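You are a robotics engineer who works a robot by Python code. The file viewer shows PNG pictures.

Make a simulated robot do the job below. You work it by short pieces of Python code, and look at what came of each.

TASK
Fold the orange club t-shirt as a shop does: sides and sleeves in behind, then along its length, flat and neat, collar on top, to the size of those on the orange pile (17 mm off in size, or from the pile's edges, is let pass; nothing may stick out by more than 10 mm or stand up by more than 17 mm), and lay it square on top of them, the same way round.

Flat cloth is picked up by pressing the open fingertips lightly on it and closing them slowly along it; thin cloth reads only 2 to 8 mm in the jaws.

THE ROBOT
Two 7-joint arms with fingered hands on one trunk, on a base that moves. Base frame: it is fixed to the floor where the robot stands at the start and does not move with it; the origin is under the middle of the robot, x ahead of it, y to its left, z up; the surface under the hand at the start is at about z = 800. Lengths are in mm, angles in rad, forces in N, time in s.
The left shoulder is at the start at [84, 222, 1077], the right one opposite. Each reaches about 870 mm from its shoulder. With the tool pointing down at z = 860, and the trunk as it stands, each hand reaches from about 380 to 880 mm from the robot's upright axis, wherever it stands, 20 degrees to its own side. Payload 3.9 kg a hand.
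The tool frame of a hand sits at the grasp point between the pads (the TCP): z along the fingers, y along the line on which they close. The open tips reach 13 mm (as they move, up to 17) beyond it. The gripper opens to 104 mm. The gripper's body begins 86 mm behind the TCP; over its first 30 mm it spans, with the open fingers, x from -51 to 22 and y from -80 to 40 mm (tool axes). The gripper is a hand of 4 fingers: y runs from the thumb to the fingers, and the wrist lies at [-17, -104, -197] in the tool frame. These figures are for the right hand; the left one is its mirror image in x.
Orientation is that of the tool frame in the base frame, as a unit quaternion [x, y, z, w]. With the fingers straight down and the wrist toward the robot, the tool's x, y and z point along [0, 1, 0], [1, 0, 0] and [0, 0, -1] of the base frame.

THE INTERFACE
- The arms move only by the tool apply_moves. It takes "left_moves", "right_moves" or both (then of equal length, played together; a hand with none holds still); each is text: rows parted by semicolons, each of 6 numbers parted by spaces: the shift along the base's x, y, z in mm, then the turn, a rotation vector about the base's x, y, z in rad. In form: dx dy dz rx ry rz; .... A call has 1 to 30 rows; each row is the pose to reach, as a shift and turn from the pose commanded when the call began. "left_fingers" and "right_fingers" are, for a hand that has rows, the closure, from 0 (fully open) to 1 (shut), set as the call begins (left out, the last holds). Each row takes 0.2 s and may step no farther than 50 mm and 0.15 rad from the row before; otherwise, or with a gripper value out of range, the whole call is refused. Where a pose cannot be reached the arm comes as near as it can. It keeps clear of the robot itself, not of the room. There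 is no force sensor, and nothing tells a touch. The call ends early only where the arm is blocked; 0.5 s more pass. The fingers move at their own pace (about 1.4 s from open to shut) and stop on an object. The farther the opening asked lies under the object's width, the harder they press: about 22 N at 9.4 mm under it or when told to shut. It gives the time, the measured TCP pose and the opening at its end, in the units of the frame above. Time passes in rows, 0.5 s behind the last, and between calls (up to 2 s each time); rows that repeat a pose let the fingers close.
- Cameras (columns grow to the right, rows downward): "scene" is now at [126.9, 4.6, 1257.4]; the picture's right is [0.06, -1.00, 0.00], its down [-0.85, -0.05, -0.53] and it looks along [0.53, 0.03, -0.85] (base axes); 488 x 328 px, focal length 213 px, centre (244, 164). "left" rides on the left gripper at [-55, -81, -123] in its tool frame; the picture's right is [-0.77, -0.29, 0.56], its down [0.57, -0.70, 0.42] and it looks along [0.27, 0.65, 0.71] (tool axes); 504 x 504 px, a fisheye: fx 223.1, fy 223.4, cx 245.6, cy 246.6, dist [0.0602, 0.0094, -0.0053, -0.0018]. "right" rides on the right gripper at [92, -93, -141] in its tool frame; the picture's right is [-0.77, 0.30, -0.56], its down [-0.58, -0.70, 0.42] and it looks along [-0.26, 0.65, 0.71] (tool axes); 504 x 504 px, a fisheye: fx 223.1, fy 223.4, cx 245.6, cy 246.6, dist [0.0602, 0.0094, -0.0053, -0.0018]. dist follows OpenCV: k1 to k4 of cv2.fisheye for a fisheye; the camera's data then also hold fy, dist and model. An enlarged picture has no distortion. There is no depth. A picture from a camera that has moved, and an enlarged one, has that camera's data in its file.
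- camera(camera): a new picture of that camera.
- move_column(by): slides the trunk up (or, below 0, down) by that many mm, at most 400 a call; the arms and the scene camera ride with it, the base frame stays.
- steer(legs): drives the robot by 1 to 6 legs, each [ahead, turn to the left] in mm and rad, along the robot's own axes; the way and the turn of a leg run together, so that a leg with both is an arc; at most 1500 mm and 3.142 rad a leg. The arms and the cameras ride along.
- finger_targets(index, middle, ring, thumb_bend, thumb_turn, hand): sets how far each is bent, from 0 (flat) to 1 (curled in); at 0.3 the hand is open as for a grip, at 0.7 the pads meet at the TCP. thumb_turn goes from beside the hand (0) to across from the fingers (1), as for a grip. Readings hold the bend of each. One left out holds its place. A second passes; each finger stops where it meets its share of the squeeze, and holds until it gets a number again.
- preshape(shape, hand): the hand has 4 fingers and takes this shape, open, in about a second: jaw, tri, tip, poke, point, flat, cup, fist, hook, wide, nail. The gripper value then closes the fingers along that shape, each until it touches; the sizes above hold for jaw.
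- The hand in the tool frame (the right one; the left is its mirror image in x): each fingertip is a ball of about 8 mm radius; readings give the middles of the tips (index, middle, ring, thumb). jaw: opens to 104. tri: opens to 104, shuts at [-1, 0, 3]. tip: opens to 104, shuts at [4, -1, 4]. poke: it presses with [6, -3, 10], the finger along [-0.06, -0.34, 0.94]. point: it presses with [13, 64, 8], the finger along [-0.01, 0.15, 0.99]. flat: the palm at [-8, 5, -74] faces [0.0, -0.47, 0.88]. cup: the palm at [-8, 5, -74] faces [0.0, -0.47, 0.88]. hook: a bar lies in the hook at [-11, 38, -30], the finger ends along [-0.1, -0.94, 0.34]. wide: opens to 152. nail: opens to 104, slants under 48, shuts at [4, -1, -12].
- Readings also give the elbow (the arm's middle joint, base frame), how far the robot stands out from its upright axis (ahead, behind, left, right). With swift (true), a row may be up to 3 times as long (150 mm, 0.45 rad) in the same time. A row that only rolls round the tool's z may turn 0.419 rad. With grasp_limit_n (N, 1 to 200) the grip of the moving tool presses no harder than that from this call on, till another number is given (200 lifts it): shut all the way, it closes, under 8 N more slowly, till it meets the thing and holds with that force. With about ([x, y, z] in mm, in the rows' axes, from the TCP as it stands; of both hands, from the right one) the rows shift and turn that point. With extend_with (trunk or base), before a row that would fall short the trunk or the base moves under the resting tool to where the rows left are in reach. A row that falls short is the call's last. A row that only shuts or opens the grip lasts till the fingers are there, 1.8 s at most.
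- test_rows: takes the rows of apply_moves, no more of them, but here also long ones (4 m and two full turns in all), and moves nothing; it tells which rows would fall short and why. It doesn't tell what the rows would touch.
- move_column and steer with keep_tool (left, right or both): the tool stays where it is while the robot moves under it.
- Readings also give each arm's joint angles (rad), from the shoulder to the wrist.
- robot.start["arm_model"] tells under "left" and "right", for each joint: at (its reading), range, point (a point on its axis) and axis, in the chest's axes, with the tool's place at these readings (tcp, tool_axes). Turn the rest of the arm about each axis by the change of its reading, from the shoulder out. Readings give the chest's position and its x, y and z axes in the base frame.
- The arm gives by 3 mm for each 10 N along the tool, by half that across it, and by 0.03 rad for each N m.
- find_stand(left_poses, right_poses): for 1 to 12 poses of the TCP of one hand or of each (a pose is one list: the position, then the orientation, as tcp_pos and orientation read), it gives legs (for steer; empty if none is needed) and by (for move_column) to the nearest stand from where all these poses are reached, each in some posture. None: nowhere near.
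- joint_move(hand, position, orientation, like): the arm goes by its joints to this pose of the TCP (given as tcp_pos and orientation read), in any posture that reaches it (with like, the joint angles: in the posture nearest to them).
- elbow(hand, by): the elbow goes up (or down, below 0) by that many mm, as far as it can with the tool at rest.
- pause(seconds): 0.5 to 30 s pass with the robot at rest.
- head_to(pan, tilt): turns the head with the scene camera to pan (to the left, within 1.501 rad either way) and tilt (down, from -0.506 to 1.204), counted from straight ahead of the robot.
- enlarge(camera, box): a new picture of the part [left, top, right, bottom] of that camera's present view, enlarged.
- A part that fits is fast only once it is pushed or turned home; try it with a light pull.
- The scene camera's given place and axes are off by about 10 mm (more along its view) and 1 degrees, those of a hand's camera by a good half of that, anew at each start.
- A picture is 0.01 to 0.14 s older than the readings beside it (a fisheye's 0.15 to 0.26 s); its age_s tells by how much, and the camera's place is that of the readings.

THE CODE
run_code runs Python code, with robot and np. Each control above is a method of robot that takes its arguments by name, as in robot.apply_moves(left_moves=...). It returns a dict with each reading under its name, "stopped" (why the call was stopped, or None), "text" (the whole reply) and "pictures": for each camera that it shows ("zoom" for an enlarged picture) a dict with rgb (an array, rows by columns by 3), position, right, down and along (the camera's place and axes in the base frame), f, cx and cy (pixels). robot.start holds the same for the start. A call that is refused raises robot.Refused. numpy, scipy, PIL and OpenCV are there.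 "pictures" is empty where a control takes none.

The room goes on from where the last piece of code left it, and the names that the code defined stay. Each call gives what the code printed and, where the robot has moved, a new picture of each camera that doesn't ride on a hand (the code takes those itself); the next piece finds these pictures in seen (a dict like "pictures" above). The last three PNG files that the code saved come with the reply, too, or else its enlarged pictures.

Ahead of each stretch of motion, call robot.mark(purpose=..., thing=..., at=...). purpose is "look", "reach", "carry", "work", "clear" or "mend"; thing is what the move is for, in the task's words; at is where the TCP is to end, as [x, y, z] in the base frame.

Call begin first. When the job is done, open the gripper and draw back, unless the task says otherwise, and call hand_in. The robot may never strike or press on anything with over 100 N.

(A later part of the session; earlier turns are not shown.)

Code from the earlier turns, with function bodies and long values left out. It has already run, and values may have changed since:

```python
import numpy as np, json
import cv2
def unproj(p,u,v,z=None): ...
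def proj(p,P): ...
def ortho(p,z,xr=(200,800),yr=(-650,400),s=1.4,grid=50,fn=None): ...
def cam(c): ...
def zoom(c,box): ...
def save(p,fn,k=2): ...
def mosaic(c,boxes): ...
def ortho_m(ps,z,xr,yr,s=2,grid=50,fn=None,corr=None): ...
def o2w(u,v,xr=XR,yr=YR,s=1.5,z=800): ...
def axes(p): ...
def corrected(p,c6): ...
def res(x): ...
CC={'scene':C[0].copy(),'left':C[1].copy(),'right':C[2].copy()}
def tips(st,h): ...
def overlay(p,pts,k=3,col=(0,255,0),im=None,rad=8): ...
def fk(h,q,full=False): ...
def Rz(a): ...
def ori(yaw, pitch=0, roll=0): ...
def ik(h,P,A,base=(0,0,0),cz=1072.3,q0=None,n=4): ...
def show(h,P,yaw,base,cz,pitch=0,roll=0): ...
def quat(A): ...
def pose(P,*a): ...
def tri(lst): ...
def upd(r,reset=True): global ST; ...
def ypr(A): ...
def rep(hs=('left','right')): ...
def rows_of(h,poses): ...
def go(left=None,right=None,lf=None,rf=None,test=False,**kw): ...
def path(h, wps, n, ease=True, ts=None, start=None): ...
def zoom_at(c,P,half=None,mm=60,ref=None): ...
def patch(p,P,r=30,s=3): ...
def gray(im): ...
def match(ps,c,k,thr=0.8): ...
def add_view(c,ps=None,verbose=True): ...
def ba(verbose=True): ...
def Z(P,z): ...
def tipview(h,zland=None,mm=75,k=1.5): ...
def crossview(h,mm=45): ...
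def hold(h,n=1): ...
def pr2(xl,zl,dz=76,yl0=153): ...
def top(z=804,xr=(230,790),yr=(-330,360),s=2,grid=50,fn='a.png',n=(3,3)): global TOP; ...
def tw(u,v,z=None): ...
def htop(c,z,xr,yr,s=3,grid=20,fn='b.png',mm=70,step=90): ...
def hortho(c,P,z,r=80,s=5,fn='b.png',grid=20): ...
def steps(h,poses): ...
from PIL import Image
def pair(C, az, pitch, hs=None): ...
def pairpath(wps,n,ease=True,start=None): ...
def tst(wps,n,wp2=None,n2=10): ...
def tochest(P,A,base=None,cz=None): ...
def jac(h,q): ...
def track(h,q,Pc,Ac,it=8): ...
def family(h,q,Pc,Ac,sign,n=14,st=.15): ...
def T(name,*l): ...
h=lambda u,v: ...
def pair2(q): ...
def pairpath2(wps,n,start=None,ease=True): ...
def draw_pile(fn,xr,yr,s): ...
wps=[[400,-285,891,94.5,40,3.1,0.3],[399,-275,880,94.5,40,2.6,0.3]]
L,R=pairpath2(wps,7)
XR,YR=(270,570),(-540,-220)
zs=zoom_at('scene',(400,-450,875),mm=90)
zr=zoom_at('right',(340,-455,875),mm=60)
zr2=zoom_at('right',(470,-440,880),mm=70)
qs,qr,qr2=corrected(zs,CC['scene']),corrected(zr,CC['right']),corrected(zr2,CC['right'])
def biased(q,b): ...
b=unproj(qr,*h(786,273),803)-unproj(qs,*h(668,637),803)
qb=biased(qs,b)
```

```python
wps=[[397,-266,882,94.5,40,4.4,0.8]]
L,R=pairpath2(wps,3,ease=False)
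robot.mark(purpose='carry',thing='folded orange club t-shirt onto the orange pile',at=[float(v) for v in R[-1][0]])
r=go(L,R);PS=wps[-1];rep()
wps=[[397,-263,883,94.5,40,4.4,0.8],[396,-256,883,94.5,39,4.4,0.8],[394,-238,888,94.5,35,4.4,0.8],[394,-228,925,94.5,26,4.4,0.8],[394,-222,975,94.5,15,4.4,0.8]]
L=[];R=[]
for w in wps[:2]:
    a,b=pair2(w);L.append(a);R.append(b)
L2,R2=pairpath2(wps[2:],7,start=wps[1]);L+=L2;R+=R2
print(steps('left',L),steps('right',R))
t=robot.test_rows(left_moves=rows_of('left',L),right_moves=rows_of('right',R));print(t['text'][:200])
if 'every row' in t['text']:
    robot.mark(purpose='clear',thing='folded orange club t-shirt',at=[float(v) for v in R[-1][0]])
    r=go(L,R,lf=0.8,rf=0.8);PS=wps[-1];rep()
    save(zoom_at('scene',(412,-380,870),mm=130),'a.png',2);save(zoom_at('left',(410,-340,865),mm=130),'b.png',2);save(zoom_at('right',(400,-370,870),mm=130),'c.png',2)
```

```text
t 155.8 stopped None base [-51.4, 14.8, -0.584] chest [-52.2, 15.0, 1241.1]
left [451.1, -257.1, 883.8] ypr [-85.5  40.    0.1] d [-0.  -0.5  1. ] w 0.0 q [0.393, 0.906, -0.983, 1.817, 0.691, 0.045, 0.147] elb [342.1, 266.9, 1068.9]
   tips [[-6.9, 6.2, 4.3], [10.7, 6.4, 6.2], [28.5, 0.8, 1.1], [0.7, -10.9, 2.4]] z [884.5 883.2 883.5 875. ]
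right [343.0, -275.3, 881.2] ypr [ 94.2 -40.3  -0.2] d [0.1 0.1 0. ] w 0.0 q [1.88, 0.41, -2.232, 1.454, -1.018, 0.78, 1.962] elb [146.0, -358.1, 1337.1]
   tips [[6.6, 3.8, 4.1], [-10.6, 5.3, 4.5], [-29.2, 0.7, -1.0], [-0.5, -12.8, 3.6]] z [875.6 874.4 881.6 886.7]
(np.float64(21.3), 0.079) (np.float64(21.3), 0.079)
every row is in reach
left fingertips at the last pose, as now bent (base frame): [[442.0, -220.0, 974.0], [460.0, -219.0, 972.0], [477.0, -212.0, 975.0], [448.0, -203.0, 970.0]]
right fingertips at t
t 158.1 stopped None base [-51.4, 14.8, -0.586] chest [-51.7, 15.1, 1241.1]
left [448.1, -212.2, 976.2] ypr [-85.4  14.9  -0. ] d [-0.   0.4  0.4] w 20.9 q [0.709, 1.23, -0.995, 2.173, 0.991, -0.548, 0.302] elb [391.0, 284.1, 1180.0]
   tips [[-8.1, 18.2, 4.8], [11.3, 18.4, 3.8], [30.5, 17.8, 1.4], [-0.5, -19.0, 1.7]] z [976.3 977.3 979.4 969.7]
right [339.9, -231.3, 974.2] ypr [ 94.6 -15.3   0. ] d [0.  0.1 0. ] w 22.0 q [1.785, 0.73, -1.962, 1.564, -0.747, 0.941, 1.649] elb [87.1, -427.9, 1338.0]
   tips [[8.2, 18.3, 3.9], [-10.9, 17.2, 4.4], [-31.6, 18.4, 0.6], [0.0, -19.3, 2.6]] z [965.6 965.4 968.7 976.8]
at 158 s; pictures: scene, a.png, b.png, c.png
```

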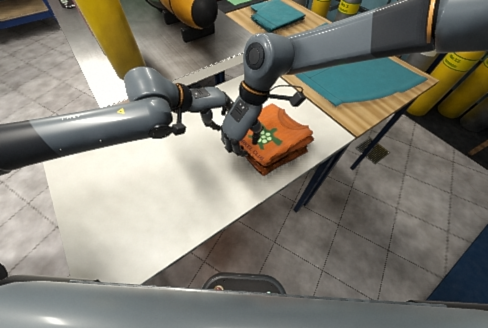

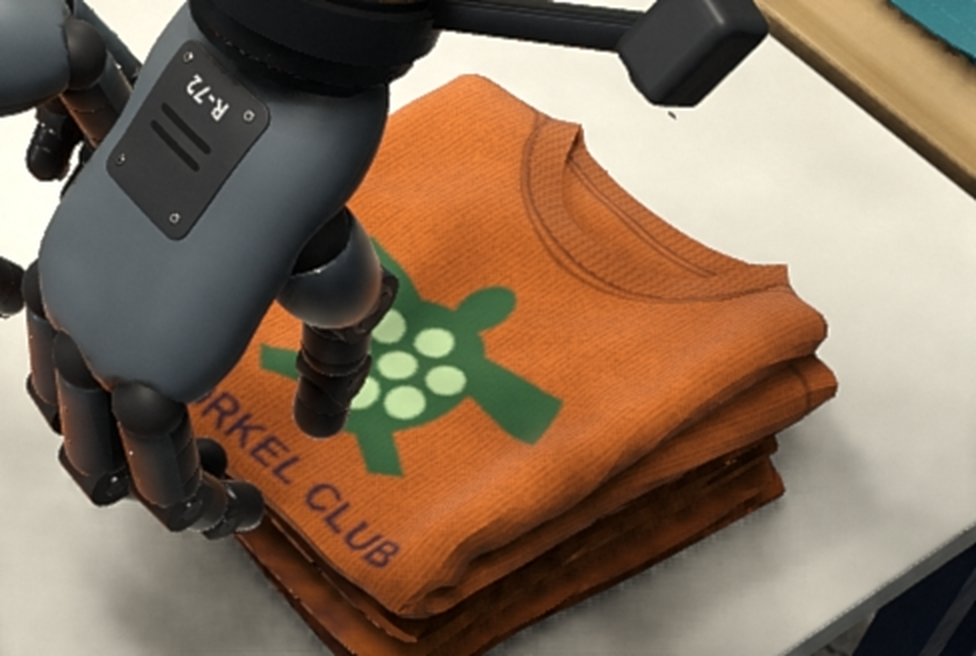

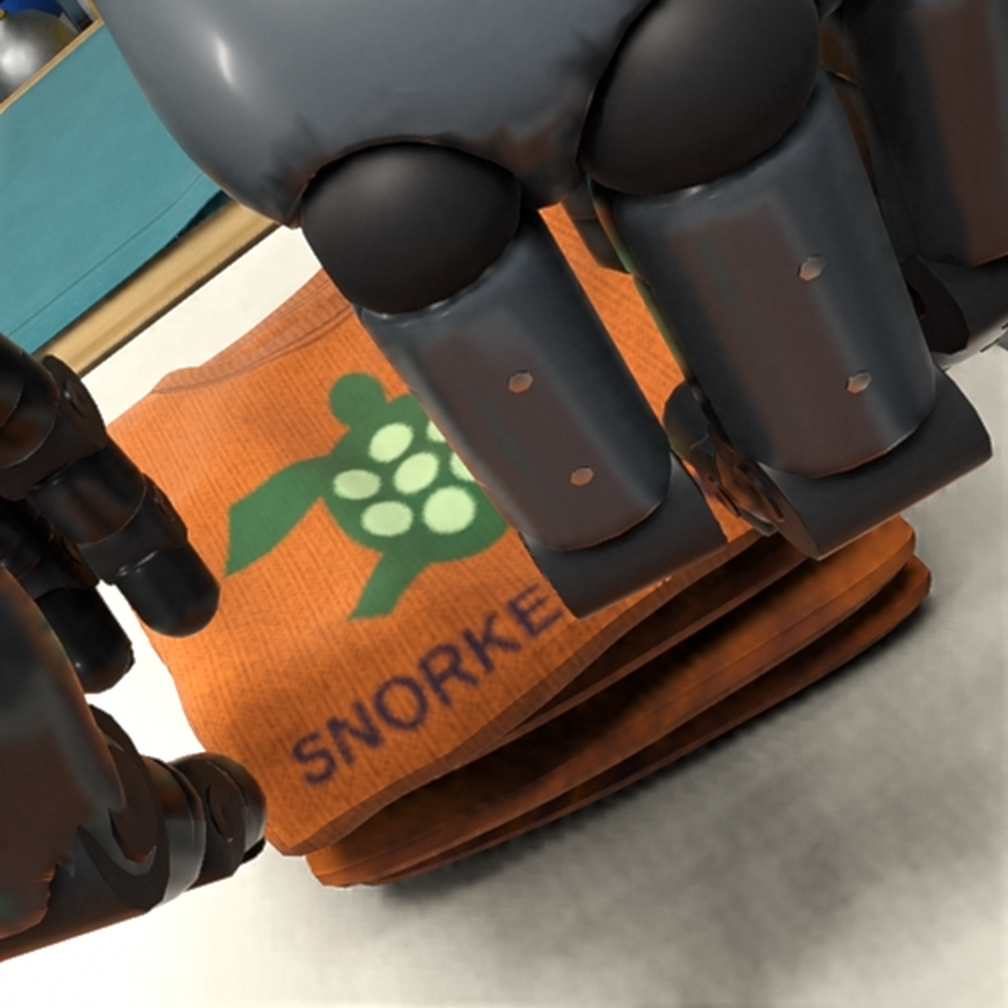

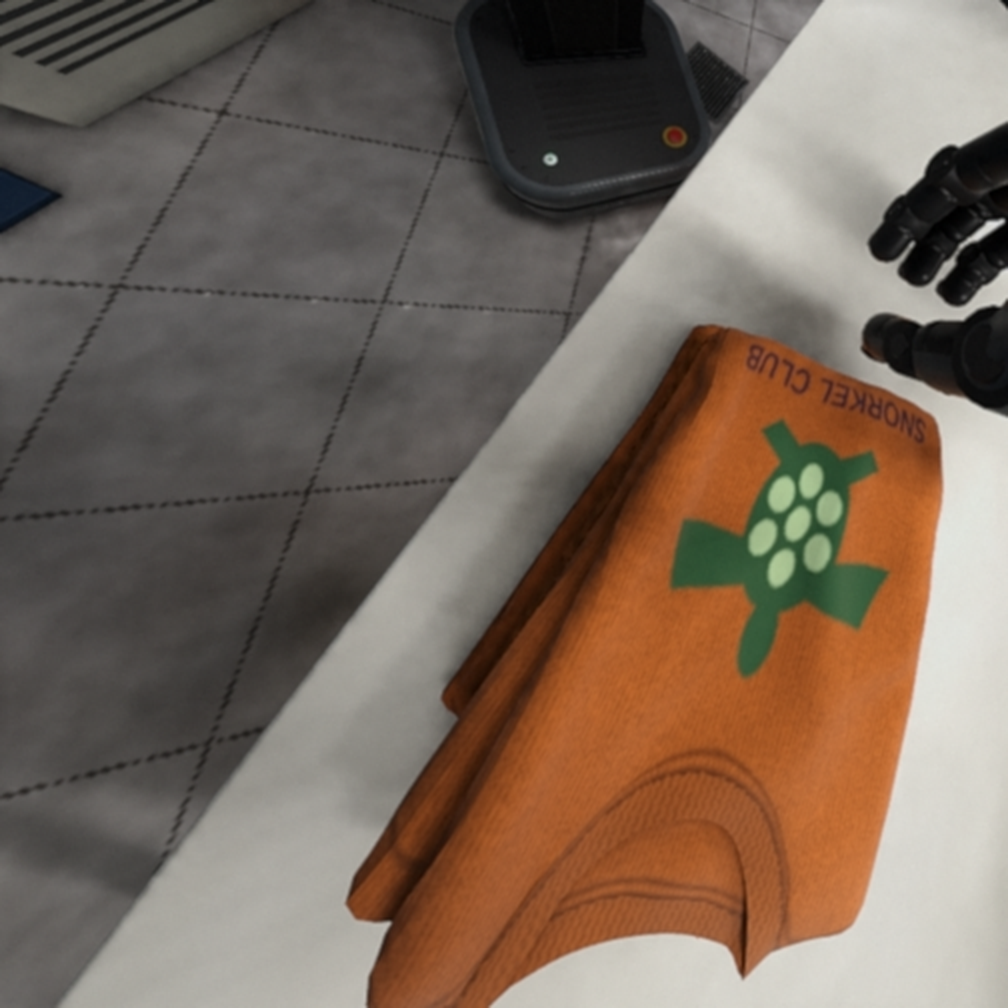

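```python
zr=zoom_at('right',(400,-400,875),mm=150)
ortho_m([corrected(cam('right'),CC['right']),corrected(zr,CC['right'])],878,XR,YR,3,20,'a.png');draw_pile('a.png',XR,YR,3)
zs=zoom_at('scene',(412,-380,870),mm=130);qs=corrected(zs,CC['scene'])
qr=corrected(zr,CC['right']);print(qr['position'].round())
save(zr,'b.png',2)
zl=zoom_at('left',(470,-300,865),mm=70);ql=corrected(zl,CC['left']);print(ql['position'].round());save(zl,'c.png',2)
```

```text
[ 255. -289. 1098.]
[ 370.  -94. 1097.]
at 158 s; pictures: a.png, b.png, c.png
```

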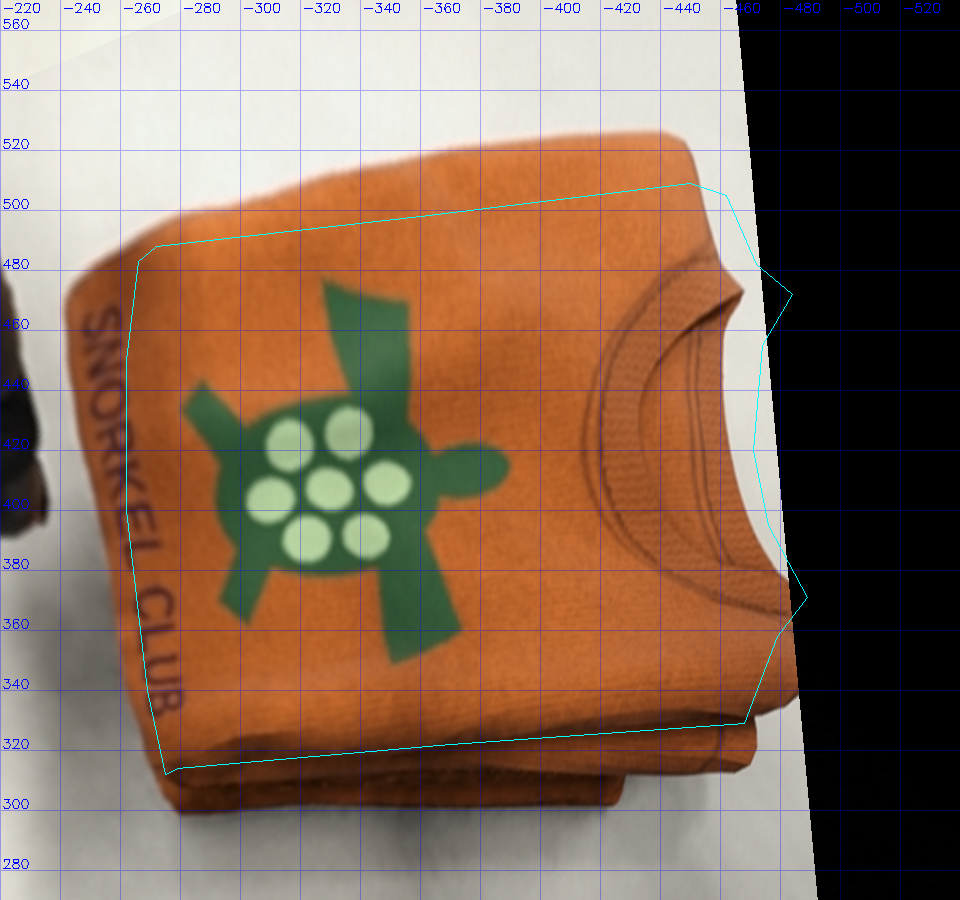

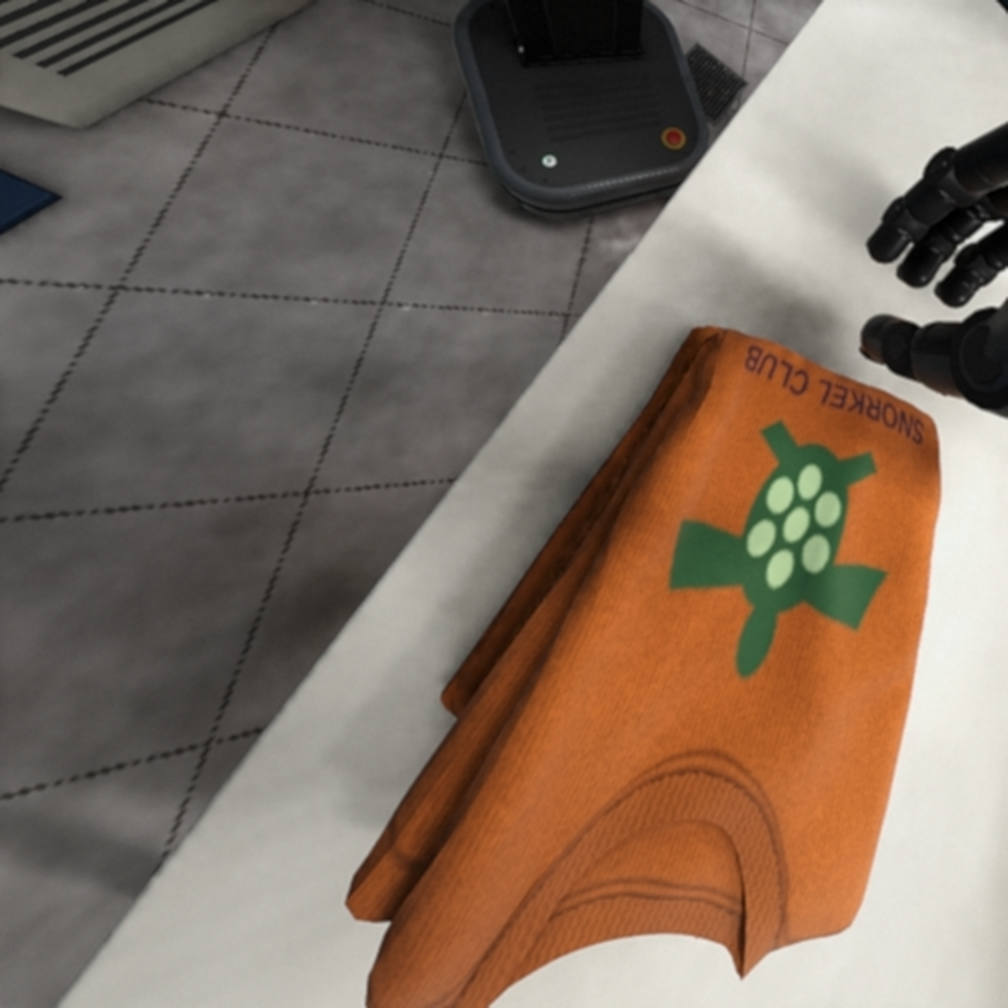

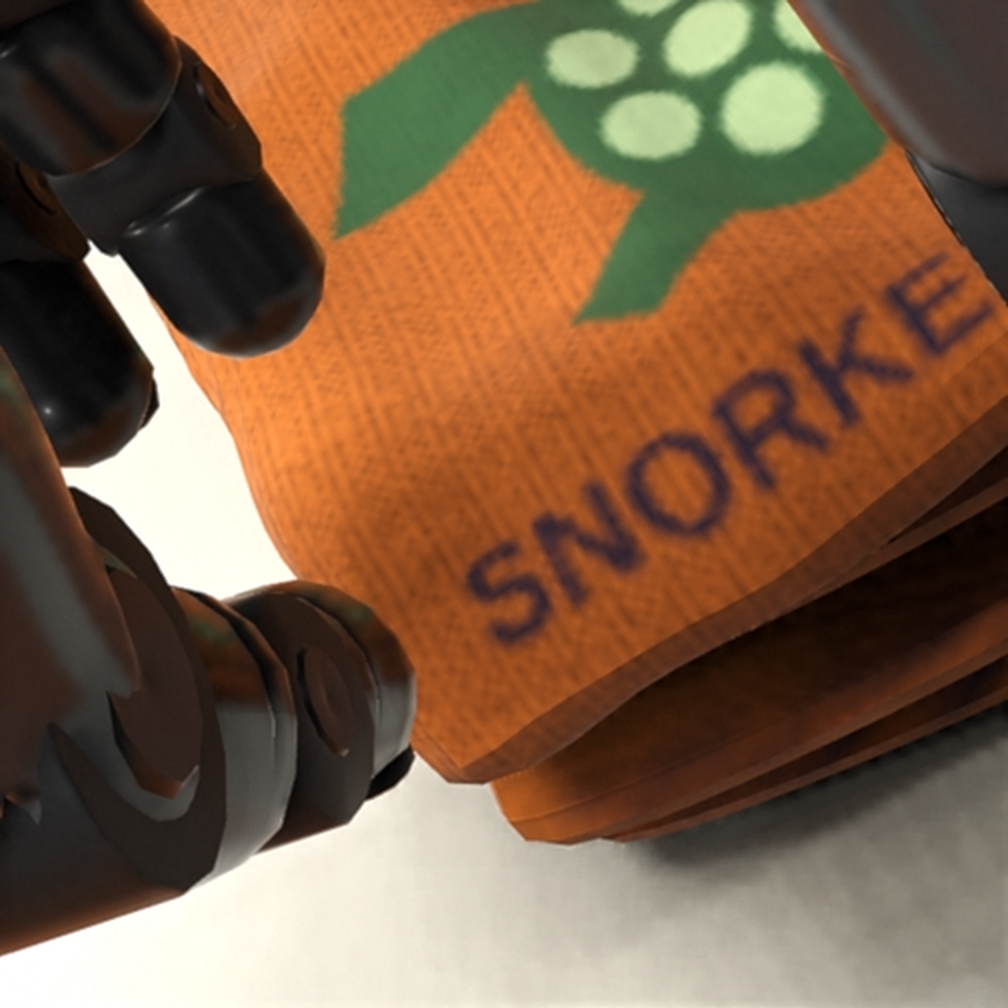

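```python
p=cam('scene');q=corrected(p,CC['scene']);save(p,'a.png',2)
for z in (50,150,250):
    print(z,[unproj(q,u/2,v/2,z).round() for u,v in((420,560),(490,547),(560,560))])
print('leg foot',unproj(q,594/2,421/2,0).round(), 'floor at table edge',unproj(q,400/2,490/2,0).round())
def campose(h,P,A):
    c=np.array([92,-93,-141.]) if h=='right' else np.array([-55,-81,-123.])
    d=np.array([-.26,.65,.71]) if h=='right' else np.array([.27,.65,.71])
    return np.array(P)+A@c,A@d
for P,yaw,pit in (((450,-545,860),60,30),((470,-540,870),75,35),((480,-530,880),90,35),((480,-520,900),90,50)):
    A=ori(yaw,pit);c,d=campose('right',P,A);v=np.array([420,-480,865])-c
    print(P,yaw,pit,'cam',c.round(),'off axis',np.degrees(np.arccos(d@v/np.linalg.norm(v)/np.linalg.norm(d))).round(),'elev',np.degrees(np.arcsin(-v[2]/np.linalg.norm(v))).round(),'az',np.degrees(np.arctan2(v[1],v[0])).round())
    show('right',P,yaw,(49,-51,-33.6),1241,pit)
    show('right',P,yaw,(49,-51,-33.6),1160,pit)
```

```text
50 [array([222.,  67.,  50.]), array([ 150., -121.,   50.]), array([  21., -276.,   50.])]
150 [array([210.,  58., 150.]), array([ 143., -116.,  150.]), array([  24., -260.,  150.])]
250 [array([198.,  49., 250.]), array([ 137., -111.,  250.]), array([  27., -243.,  250.])]
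leg foot [ 306. -634.    0.] floor at table edge [437.  41.   0.]
(450, -545, 860) 60 30 cam [ 295. -630.  936.] off axis 6.0 elev 20.0 az 50.0
right (450, -545, 860) yaw 60 pitch 30 base (49, -51, -33.6) 1241 err 0.0 mg 0.45 [ 0.82  0.58 -0.46  0.7   2.   -1.55 -1.72] elb [ 309. -337. -138.] wr [ 636. -377. -263.]
right (450, -545, 860) yaw 60 pitch 30 base (49, -51, -33.6) 1160 err 0.0 mg 0.48 [ 0.76  0.73 -0.42  1.05  2.06 -1.52 -1.48] elb [ 288. -379. -130.] wr [ 636. -377. -182.]
(470, -540, 870) 75 35 cam [ 340. -668.  932.] off axis 10.0 elev 18.0 az 67.0
right (470, -540, 870) yaw 75 pitch 35 base (49, -51, -33.6) 1241 err 29.8 mg 0.20 [ 1.01  0.39 -0.11  0.36  1.58 -1.81 -1.92] elb [ 347. -280. -106.] wr [ 662. -353. -248.]
right (470, -540, 870) yaw 75 pitch 35 base (49, -51, -33.6) 1160 err 10.3 mg 0.07 [ 1.11  0.42 -0.05  0.36  1.58 -1.93 -1.8 ] elb [ 359. -281.  -75.] wr [ 687. -356. -183.]
(480, -530, 880) 90 35 cam [ 388. -687.  942.] off axis 10.0 elev 20.0 az 81.0
right (480, -530, 880) yaw 90 pitch 35 base (49, -51, -33.6) 1241 err 52.6 mg 0.10 [ 1.08  0.36 -0.24  0.36  1.58 -1.91 -2.  ] elb [ 356. -263.  -93.] wr [ 681. -316. -222.]
right (480, -530, 880) yaw 90 pitch 35 base (49, -51, -33.6) 1160 err 35.2 mg 0.01 [ 1.18  0.42 -0.35  0.36  1.79 -2.   -1.88] elb [ 366. -268.  -60.] wr [ 702. -318. -157.]
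(480, -520, 900) 90 50 cam [ 388. -688.  919.] off axis 18.0 elev 15.0 az 81.0
right (480, -520, 900) yaw 90 pitch 50 base (49, -51, -33.6) 1241 err 68.3 mg 0.01 [ 1.03  0.36 -0.08  0.36  1.67 -2.   -1.92] elb [ 351. -272. -102.] wr [ 669. -330. -242.]
right (480, -520, 900) yaw 90 pitch 50 base (49, -51, -33.6) 1160 err 50.0 mg 0.01 [ 1.14  0.49 -0.54  0.38  2.22 -2.   -1.8 ] elb [ 360. -287.  -69.] wr [ 690. -331. -182.]
at 158 s; pictures: a.png
```

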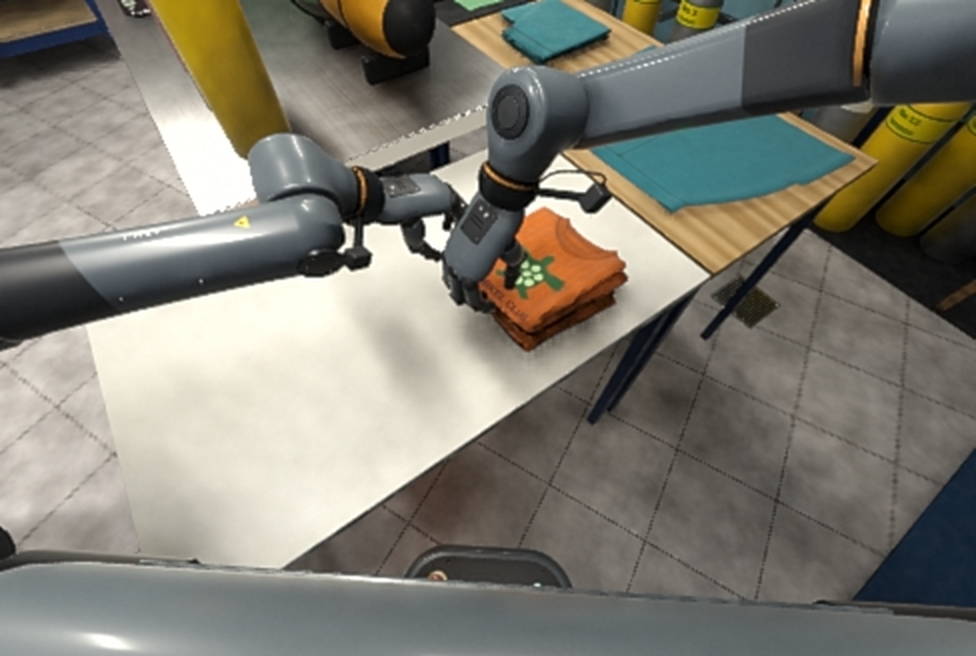

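```python
for d in (120,150):
    b=(-51.4+d*np.cos(.586),14.8-d*np.sin(.586),-33.6);b=tuple(round(float(v),1) for v in b)
    for P,yaw,pit in (((480,-575,880),45,40),((465,-560,885),45,35),((470,-570,900),35,35)):
        A=ori(yaw,pit);c,dd=campose('right',P,A);v=np.array([420,-480,865])-c
        print('cam',c.round(),'off axis',np.degrees(np.arccos(dd@v/np.linalg.norm(v)/np.linalg.norm(dd))).round(),'elev',np.degrees(np.arcsin(-v[2]/np.linalg.norm(v))).round(),'az',np.degrees(np.arctan2(v[1],v[0])).round())
        show('right',P,yaw,b,1241,pit)
    for hh,P,yaw in (('right',(270,-450,860),4),('right',(350,-460,875),4),('right',(340,-290,875),94),('right',(340,-290,875),4),('left',(490,-450,875),-86),('left',(480,-260,875),-86),('left',(440,-450,875),-10),('left',(350,-290,875),-86)):
        show(hh,P,yaw,b,1241)
```

```text
cam [ 300. -624.  928.] off axis 23.0 elev 19.0 az 50.0
right (480, -575, 880) yaw 45 pitch 40 base (48.6, -51.6, -33.6) 1241 err 0.0 mg 0.52 [ 0.77  0.51 -0.12  0.64  1.89 -1.48 -1.68] elb [ 304. -329. -151.] wr [ 625. -403. -278.]
cam [ 289. -606.  947.] off axis 18.0 elev 24.0 az 44.0
right (465, -560, 885) yaw 45 pitch 35 base (48.6, -51.6, -33.6) 1241 err 0.0 mg 0.63 [ 0.6   0.59 -0.19  1.02  1.89 -1.37 -1.49] elb [ 263. -358. -178.] wr [ 606. -391. -255.]
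cam [ 289. -585.  962.] off axis 25.0 elev 30.0 az 39.0
right (470, -570, 900) yaw 35 pitch 35 base (48.6, -51.6, -33.6) 1241 err 0.0 mg 0.98 [ 0.95  1.03 -1.58  1.11  0.24  0.9   0.93] elb [ 277. -425.  -72.] wr [ 581. -389. -240.]
right (270, -450, 860) yaw 4 pitch 0 base (48.6, -51.6, -33.6) 1241 err 0.0 mg 0.19 [ 0.84  1.63 -1.72  2.32  0.08 -0.36  1.2 ] elb [ 155. -503.   22.] wr [ 332. -286. -185.]
right (350, -460, 875) yaw 4 pitch 0 base (48.6, -51.6, -33.6) 1241 err 0.0 mg 0.29 [ 0.24  1.18 -0.76  2.22  0.71 -0.82  0.42] elb [ 143. -479. -120.] wr [ 405. -250. -169.]
right (340, -290, 875) yaw 94 pitch 0 base (48.6, -51.6, -33.6) 1241 err 0.0 mg 0.43 [ 0.85  0.93 -1.16  2.09  1.69 -1.15 -1.09] elb [ 280. -410.  -99.] wr [ 452. -110. -169.]
right (340, -290, 875) yaw 4 pitch 0 base (48.6, -51.6, -33.6) 1241 err 0.0 mg 0.12 [ 0.15  0.81 -1.01  2.39  0.16 -1.17  0.65] elb [ 129. -414. -212.] wr [ 302. -114. -170.]
left (490, -450, 875) yaw -86 pitch 0 base (48.6, -51.6, -33.6) 1241 err 0.0 mg 0.91 [ 1.03  0.51 -1.3   1.53  0.89 -0.8   0.42] elb [ 340.  291. -115.] wr [ 538.    5. -169.]
left (480, -260, 875) yaw -86 pitch 0 base (48.6, -51.6, -33.6) 1241 err 0.0 mg 0.38 [ 0.23  0.67 -0.68  2.13  0.66 -1.16  0.03] elb [ 161.  383. -226.] wr [ 424.  158. -169.]
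left (440, -450, 875) yaw -10 pitch 0 base (48.6, -51.6, -33.6) 1241 err 0.0 mg 0.53 [ 1.37  0.21 -1.69  1.47  0.79 -1.48  2.15] elb [369. 183. -58.] wr [ 444. -142. -169.]
left (350, -290, 875) yaw -86 pitch 0 base (48.6, -51.6, -33.6) 1241 err 0.0 mg 0.28 [ 0.1   0.42 -0.9   2.23  0.24 -1.3   0.17] elb [ 118.  317. -271.] wr [ 333.   61. -169.]
cam [ 300. -624.  928.] off axis 23.0 elev 19.0 az 50.0
right (480, -575, 880) yaw 45 pitch 40 base (73.6, -68.2, -33.6) 1241 err 0.0 mg 0.75 [ 0.88  0.86 -1.51  0.79  0.13  1.23  0.92] elb [ 287. -392. -114.] wr [ 595. -403. -278.]
cam [ 289. -606.  947.] off axis 18.0 elev 24.0 az 44.0
right (465, -560, 885) yaw 45 pitch 35 base (73.6, -68.2, -33.6) 1241 err 0.0 mg 0.69 [ 0.47  0.65 -0.21  1.22  1.94 -1.31 -1.44] elb [ 229. -381. -190.] wr [ 575. -391. -255.]
cam [ 289. -585.  962.] off axis 25.0 elev 30.0 az 39.0
right (470, -570, 900) yaw 35 pitch 35 base (73.6, -68.2, -33.6) 1241 err 0.0 mg 1.05 [ 0.88  1.13 -1.52  1.27  0.21  0.84  0.91] elb [ 254. -446.  -67.] wr [ 551. -389. -240.]
right (270, -450, 860) yaw 4 pitch 0 base (73.6, -68.2, -33.6) 1241 err 0.0 mg 0.15 [ 0.93  1.68 -1.89  2.36 -0.15 -0.35  1.39] elb [ 146. -504.   36.] wr [ 302. -286. -185.]
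right (350, -460, 875) yaw 4 pitch 0 base (73.6, -68.2, -33.6) 1241 err 0.0 mg 0.21 [-0.02  0.99 -0.53  2.3   0.64 -0.98  0.25] elb [  90. -456. -173.] wr [ 375. -250. -169.]
right (340, -290, 875) yaw 94 pitch 0 base (73.6, -68.2, -33.6) 1241 err 0.0 mg 0.32 [ 0.75  0.95 -1.12  2.19  1.61 -1.16 -1.03] elb [ 262. -419. -113.] wr [ 422. -110. -169.]
right (340, -290, 875) yaw 4 pitch 0 base (73.6, -68.2, -33.6) 1241 err 0.0 mg 0.07 [-0.02  0.73 -0.97  2.44  0.05 -1.22  0.55] elb [  80. -397. -232.] wr [ 272. -114. -170.]
left (490, -450, 875) yaw -86 pitch 0 base (73.6, -68.2, -33.6) 1241 err 0.0 mg 0.86 [ 0.99  0.55 -1.3   1.65  0.8  -0.83  0.51] elb [ 332.  306. -123.] wr [ 508.    5. -169.]
left (480, -260, 875) yaw -86 pitch 0 base (73.6, -68.2, -33.6) 1241 err 0.0 mg 0.31 [ 0.06  0.51 -0.58  2.21  0.55 -1.28 -0.09] elb [ 114.  349. -258.] wr [ 394.  158. -169.]
left (440, -450, 875) yaw -10 pitch 0 base (73.6, -68.2, -33.6) 1241 err 0.0 mg 0.45 [ 1.33  0.23 -1.67  1.57  0.75 -1.56  2.2 ] elb [367. 191. -68.] wr [ 414. -142. -169.]
left (350, -290, 875) yaw -86 pitch 0 base (73.6, -68.2, -33.6) 1241 err 0.0 mg 0.23 [-0.1   0.28 -0.89  2.28  0.1  -1.35  0.02] elb [  59.  281. -285.] wr [ 303.   61. -169.]
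at 158 s; pictures: none, as the robot has not moved
```

```python
robot.mark(purpose='look',thing='folded orange club t-shirt (under the collar end)',at=[475,-572,885])
r=robot.steer(legs=[[120,0]]);upd(r);rep()
R=path('right',[((445,-450,965),ori(70,10)),((470,-555,925),ori(50,32)),((475,-572,885),ori(45,39))],16)
print(steps('right',R))
t=robot.test_rows(right_moves=rows_of('right',R));print(t['text'][:400])
if 'every row' in t['text']:
    r=go(None,R);rep()
    save(cam('right'),'a.png',2);save(zoom_at('right',(420,-480,868),mm=85),'b.png',2);save(zoom_at('scene',(412,-380,870),mm=130),'c.png',2)
```

```text
t 159.5 stopped None base [49.0, -51.4, -0.589] chest [46.6, -49.9, 1241.1]
left [546.8, -278.1, 977.5] ypr [-85.5  15.2   0.2] d [0. 0. 0.] w 20.9 q [0.707, 1.23, -0.995, 2.173, 0.99, -0.546, 0.302] elb [491.8, 218.0, 1180.0]
   tips [[-8.1, 18.2, 4.8], [11.3, 18.4, 3.8], [30.5, 17.8, 1.4], [-0.5, -19.0, 1.7]] z [977.6 978.7 980.9 970.9]
right [438.9, -296.6, 975.5] ypr [ 94.5 -15.4  -0.1] d [0. 0. 0.] w 22.0 q [1.785, 0.728, -1.963, 1.564, -0.749, 0.941, 1.649] elb [188.1, -495.0, 1338.0]
   tips [[8.2, 18.3, 3.9], [-10.9, 17.2, 4.4], [-31.6, 18.4, 0.6], [0.0, -19.3, 2.6]] z [966.9 966.7 970.1 978.1]
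(np.float64(25.0), 0.094)
every row is in reach
right fingertips at the last pose, as now bent (base frame): [[483.0, -556.0, 892.0], [496.0, -569.0, 892.0], [508.0, -585.0, 895.0], [468.0, -582.0, 869.0]]
t 163.0 stopped None base [49.1, -51.4, -0.589] chest [49.2, -51.6, 1241.1]
left [548.8, -279.2, 976.0] ypr [-85.5  15.1  -0. ] d [ 2.  -1.1 -1.5] w 20.9 q [0.707, 1.23, -0.995, 2.173, 0.99, -0.546, 0.302] elb [491.8, 218.0, 1180.0]
   tips [[-8.1, 18.2, 4.8], [11.3, 18.4, 3.8], [30.5, 17.8, 1.4], [-0.5, -19.0, 1.7]] z [976.1 977.1 979.3 969.4]
right [476.9, -573.2, 883.7] ypr [45.2 39.2 -0. ] d [ 1.9 -1.2 -1.3] w 22.0 q [0.939, 0.721, -1.595, 0.532, 0.185, 1.339, 0.951] elb [109.8, -519.0, 1120.0]
   tips [[8.2, 18.3, 3.9], [-10.9, 17.2, 4.4], [-31.6, 18.4, 0.6], [0.0, -19.3, 2.6]] z [892.2 891.2 894.9 869.5]
at 163 s; pictures: scene, a.png, b.png, c.png
```

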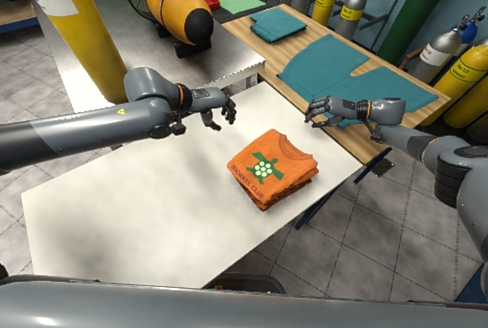

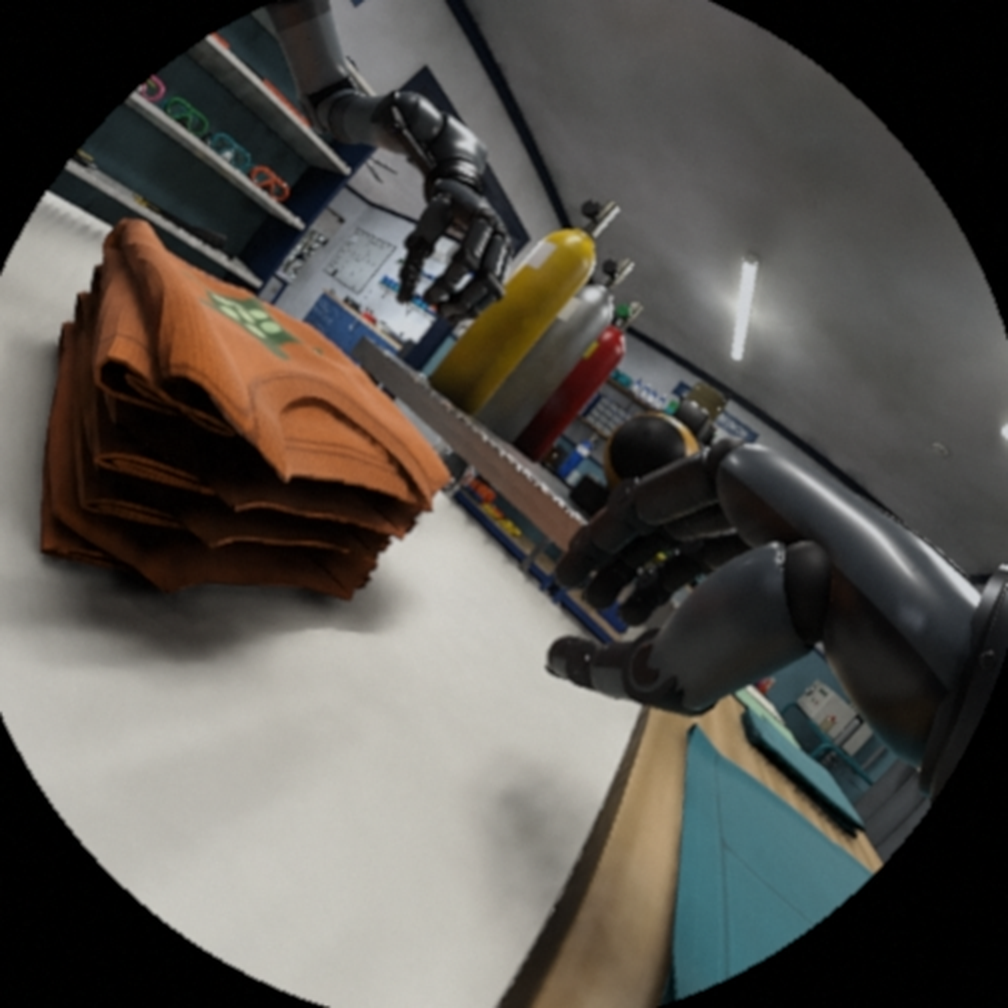

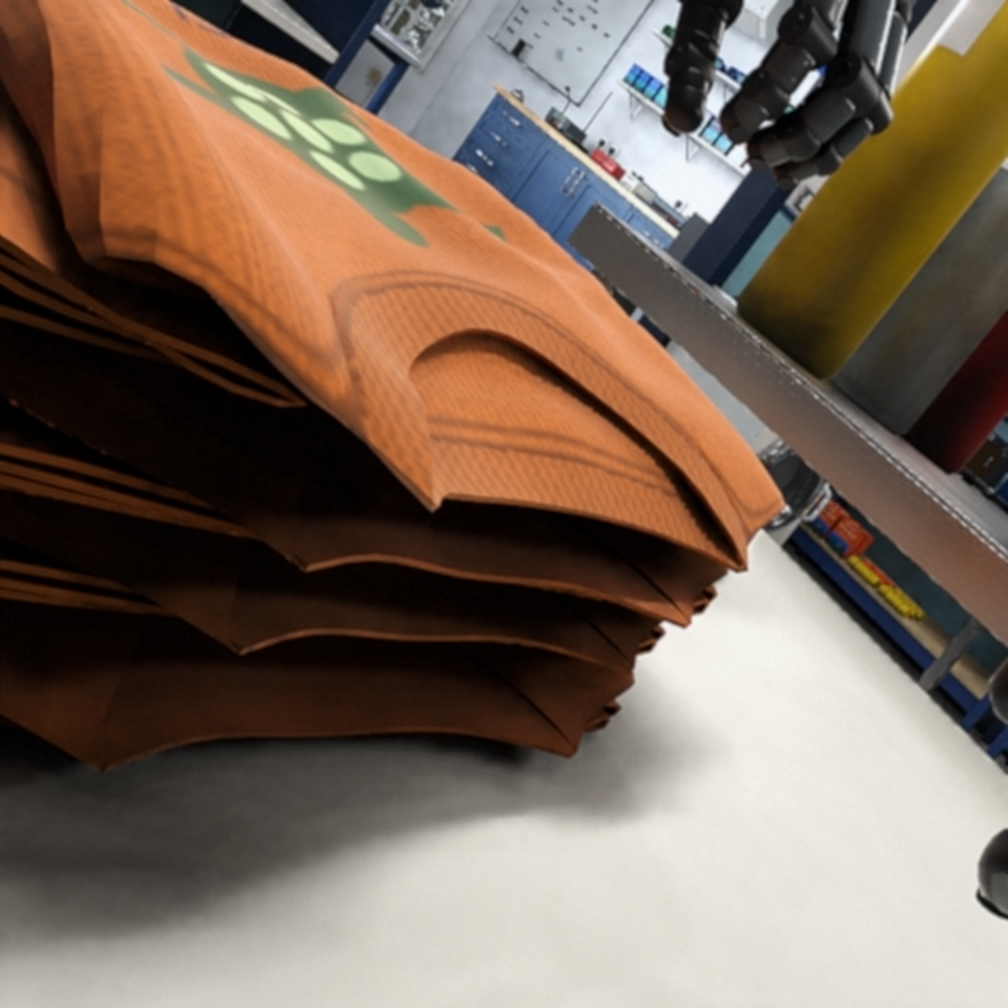

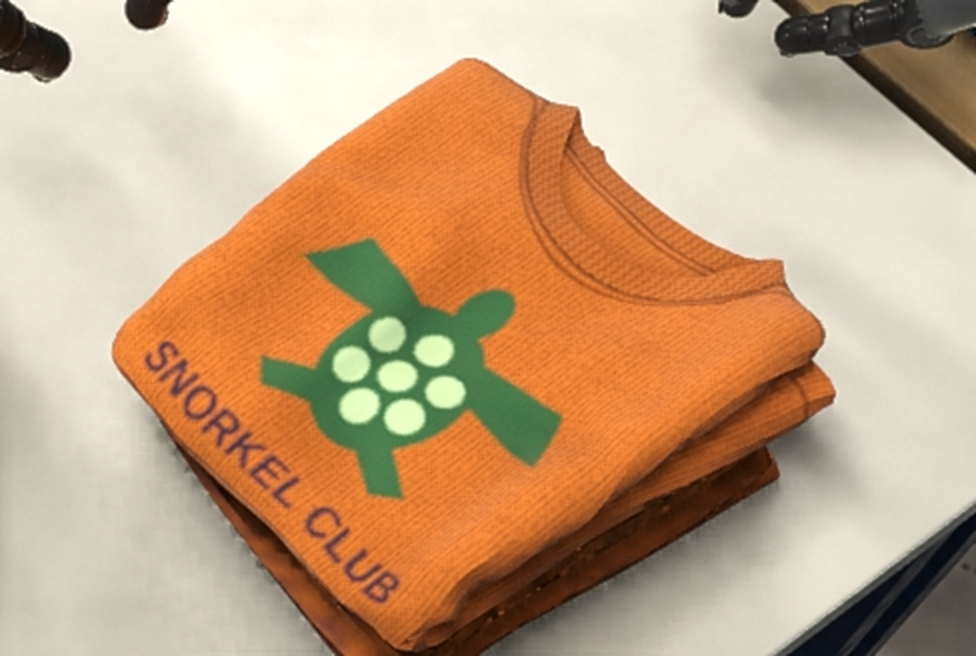

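```python
def level_view(ps,target,f=1400,W=1400,H=600,gamma=0.55,fn='a.png'):
    c=ps[0]['position'];al=np.array(target,float)-c;al/=np.linalg.norm(al)
    rt=np.cross(al,[0,0,1]);rt/=np.linalg.norm(rt);dn=np.cross(al,rt)
    u,v=np.meshgrid(np.arange(W),np.arange(H))
    D=al+((u-W/2)/f)[...,None]*rt+((v-H/2)/f)[...,None]*dn
    P=(c+200*D).reshape(-1,3);out=np.zeros((H,W,3),np.uint8)
    for p in ps:
        uv=proj(p,P).reshape(H,W,2).astype(np.float32);uv=np.nan_to_num(uv,nan=-10)
        hh,ww=p['rgb'].shape[:2];m=(uv[...,0]>0)&(uv[...,0]<ww-1)&(uv[...,1]>0)&(uv[...,1]<hh-1)
        im=cv2.remap(p['rgb'],uv[...,0],uv[...,1],cv2.INTER_CUBIC);out[m]=im[m]
    out=(255*(out/255.)**gamma).astype(np.uint8)
    if fn: Image.fromarray(out).save(fn)
    return dict(position=c,right=rt,down=dn,along=al,f=f,cx=W/2,cy=H/2,rgb=out)
ps=[corrected(cam('right'),CC['right'])]+[corrected(zoom_at('right',P,mm=m),CC['right']) for P,m in (((330,-400,870),60),((480,-470,868),60),((400,-480,868),50),((335,-480,868),35))]
LV=level_view(ps,(375,-470,862),f=1400,W=1500,H=800);print(LV['position'].round())
save(cam('left'),'b.png',2)
top(z=878,xr=XR,yr=YR,s=3,grid=20,fn='c.png');draw_pile('c.png',XR,YR,3)
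```

```text
[ 291. -607.  924.]
at 163 s; pictures: a.png, b.png, c.png
```

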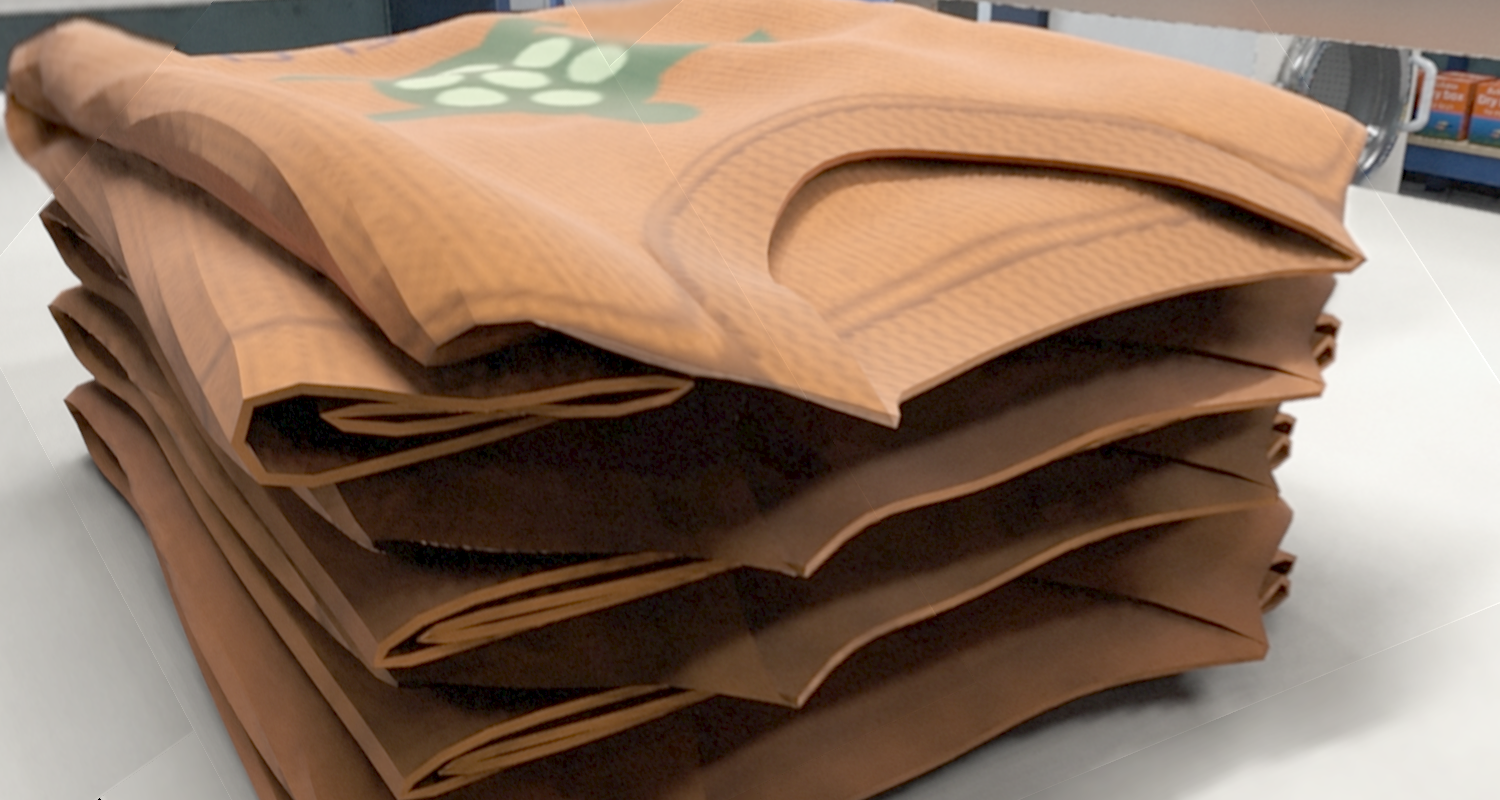

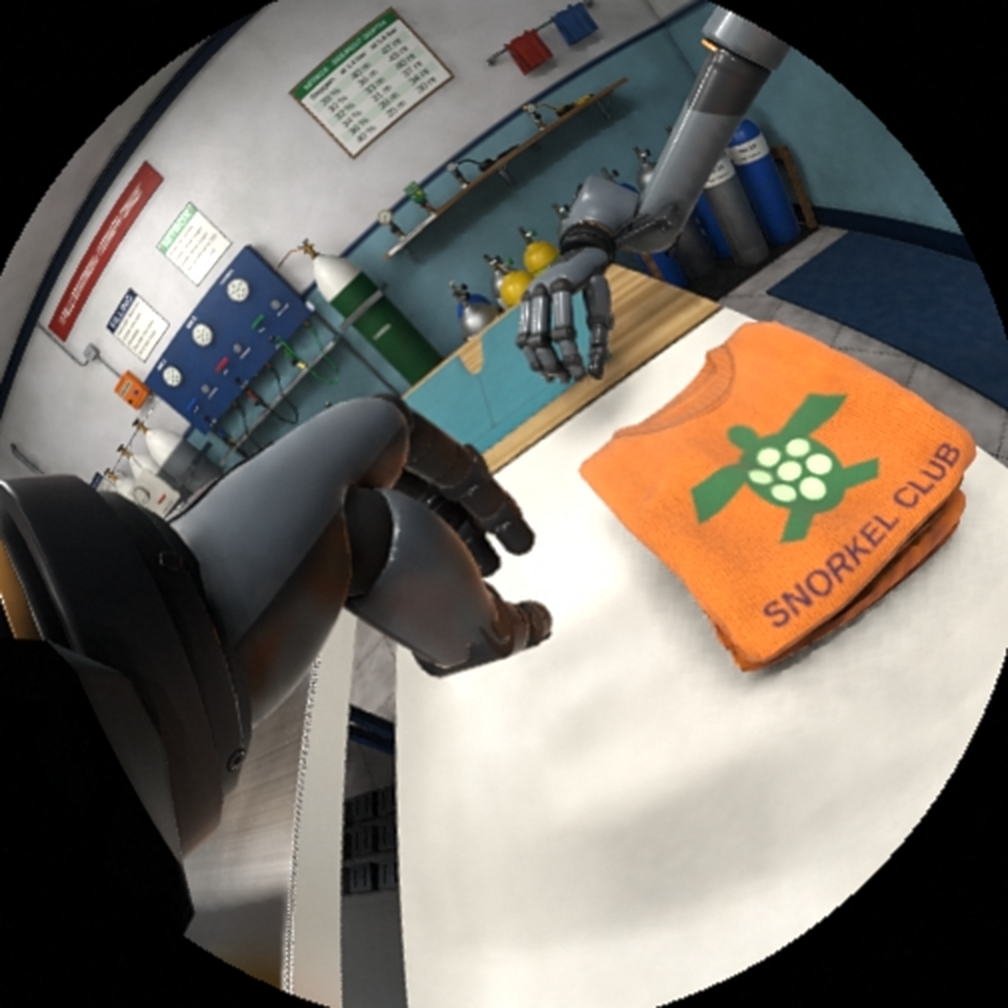

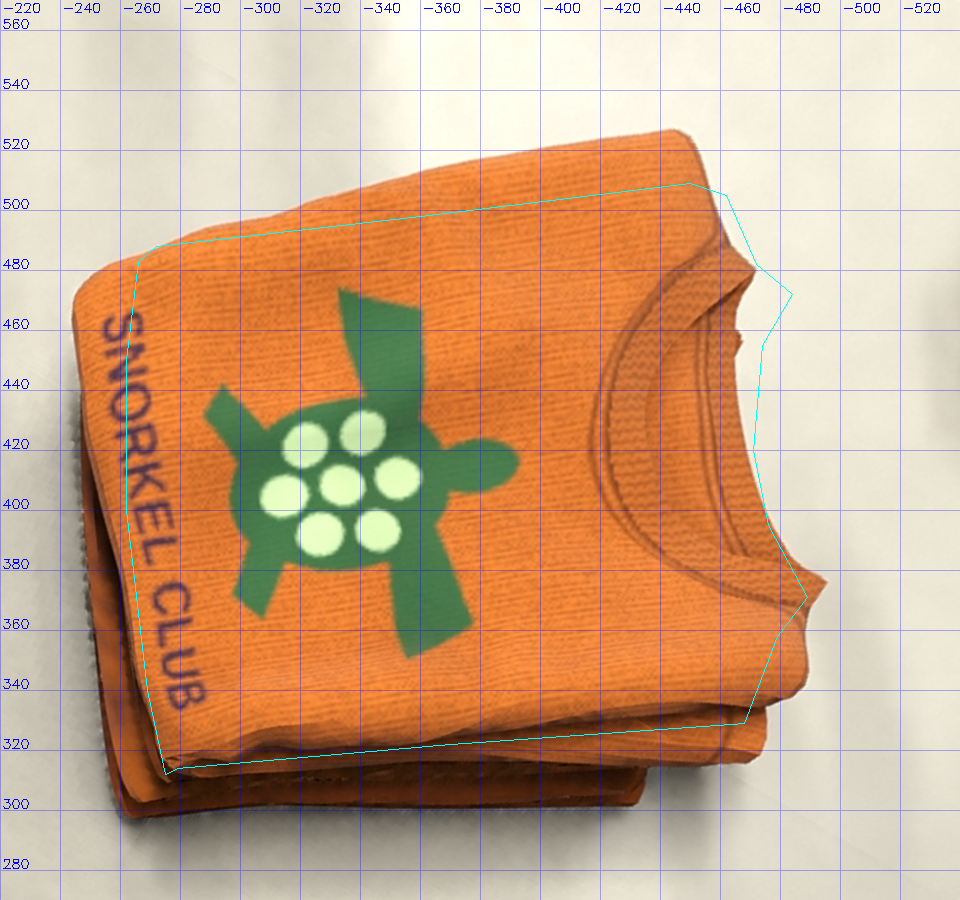

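```python
zs=zoom_at('scene',(412,-380,870),mm=130);qs=corrected(zs,CC['scene'])
zl=zoom_at('left',(415,-350,878),mm=130);ql=corrected(zl,CC['left']);save(zl,'a.png',2);print(qs['position'].round(),ql['position'].round())
def T2(name,*l):
    P,e=tri([(q,(h(*uv) if q is not LV else uv)) for q,uv in l]);print(name,P.round(1),np.round(e,1));return P
T2('centre dot',(qs,(397,376)),(LV,(513,78)))
T2('head dot',(qs,(433,349)),(LV,(568,97)))
T2('near-head dot',(qs,(447,392)),(LV,(472,97)))
T2('far-head dot',(qs,(387,334)),(LV,(598,62)))
T2('head tip',(qs,(512,293)),(LV,(697,116)))
T2('far flipper tip',(qs,(305,256)),(LV,(762,31)))
T2('nt',(qs,(783,260)),(LV,(898,424)))
T2('ft',(qs,(578,107)),(LV,(1362,260)))
T2('fs',(qs,(478,58)),(LV,(1363,125)))
T2('ns',(qs,(822,335)),(LV,(442,302)))
T2('ns low',(qs,(811,359)),(LV,(432,364)))
T2('hem',(qs,(835,396)),(LV,(243,400)))
T2('neck front',(qs,(640,245)),(LV,(850,155)))
T2('pile ft',(qs,(604,148)),(LV,(1322,388)))
save(zs,'b.png',2)
```

```text
[ 162. -119. 1423.] [ 470. -159. 1098.]
centre dot [ 404.6 -331.1  882.6] [1.9 1.9]
head dot [ 408.3 -350.   881.1] [2. 2.]
near-head dot [ 390.2 -344.2  881.5] [1.5 1.5]
far-head dot [ 421.1 -336.9  885.3] [1.6 1.6]
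head tip [ 414.1 -390.4  882.4] [1.3 1.3]
far flipper tip [ 466.5 -327.9  887.9] [1.2 1.2]
nt [ 377.2 -499.7  870. ] [2.2 2.2]
ft [ 485.  -477.1  866.9] [2.2 2.2]
fs [ 521.2 -448.   880. ] [1.8 1.8]
ns [ 336.3 -480.   884.9] [2.7 2.7]
ns low [ 334.6 -475.6  876.5] [1. 1.]
hem [ 316.9 -473.2  875.6] [1.6 1.6]
neck front [ 406.8 -446.2  885.3] [0.6 0.6]
pile ft [ 470.3 -483.9  850.6] [2.2 2.2]
at 163 s; pictures: a.png, b.png
```

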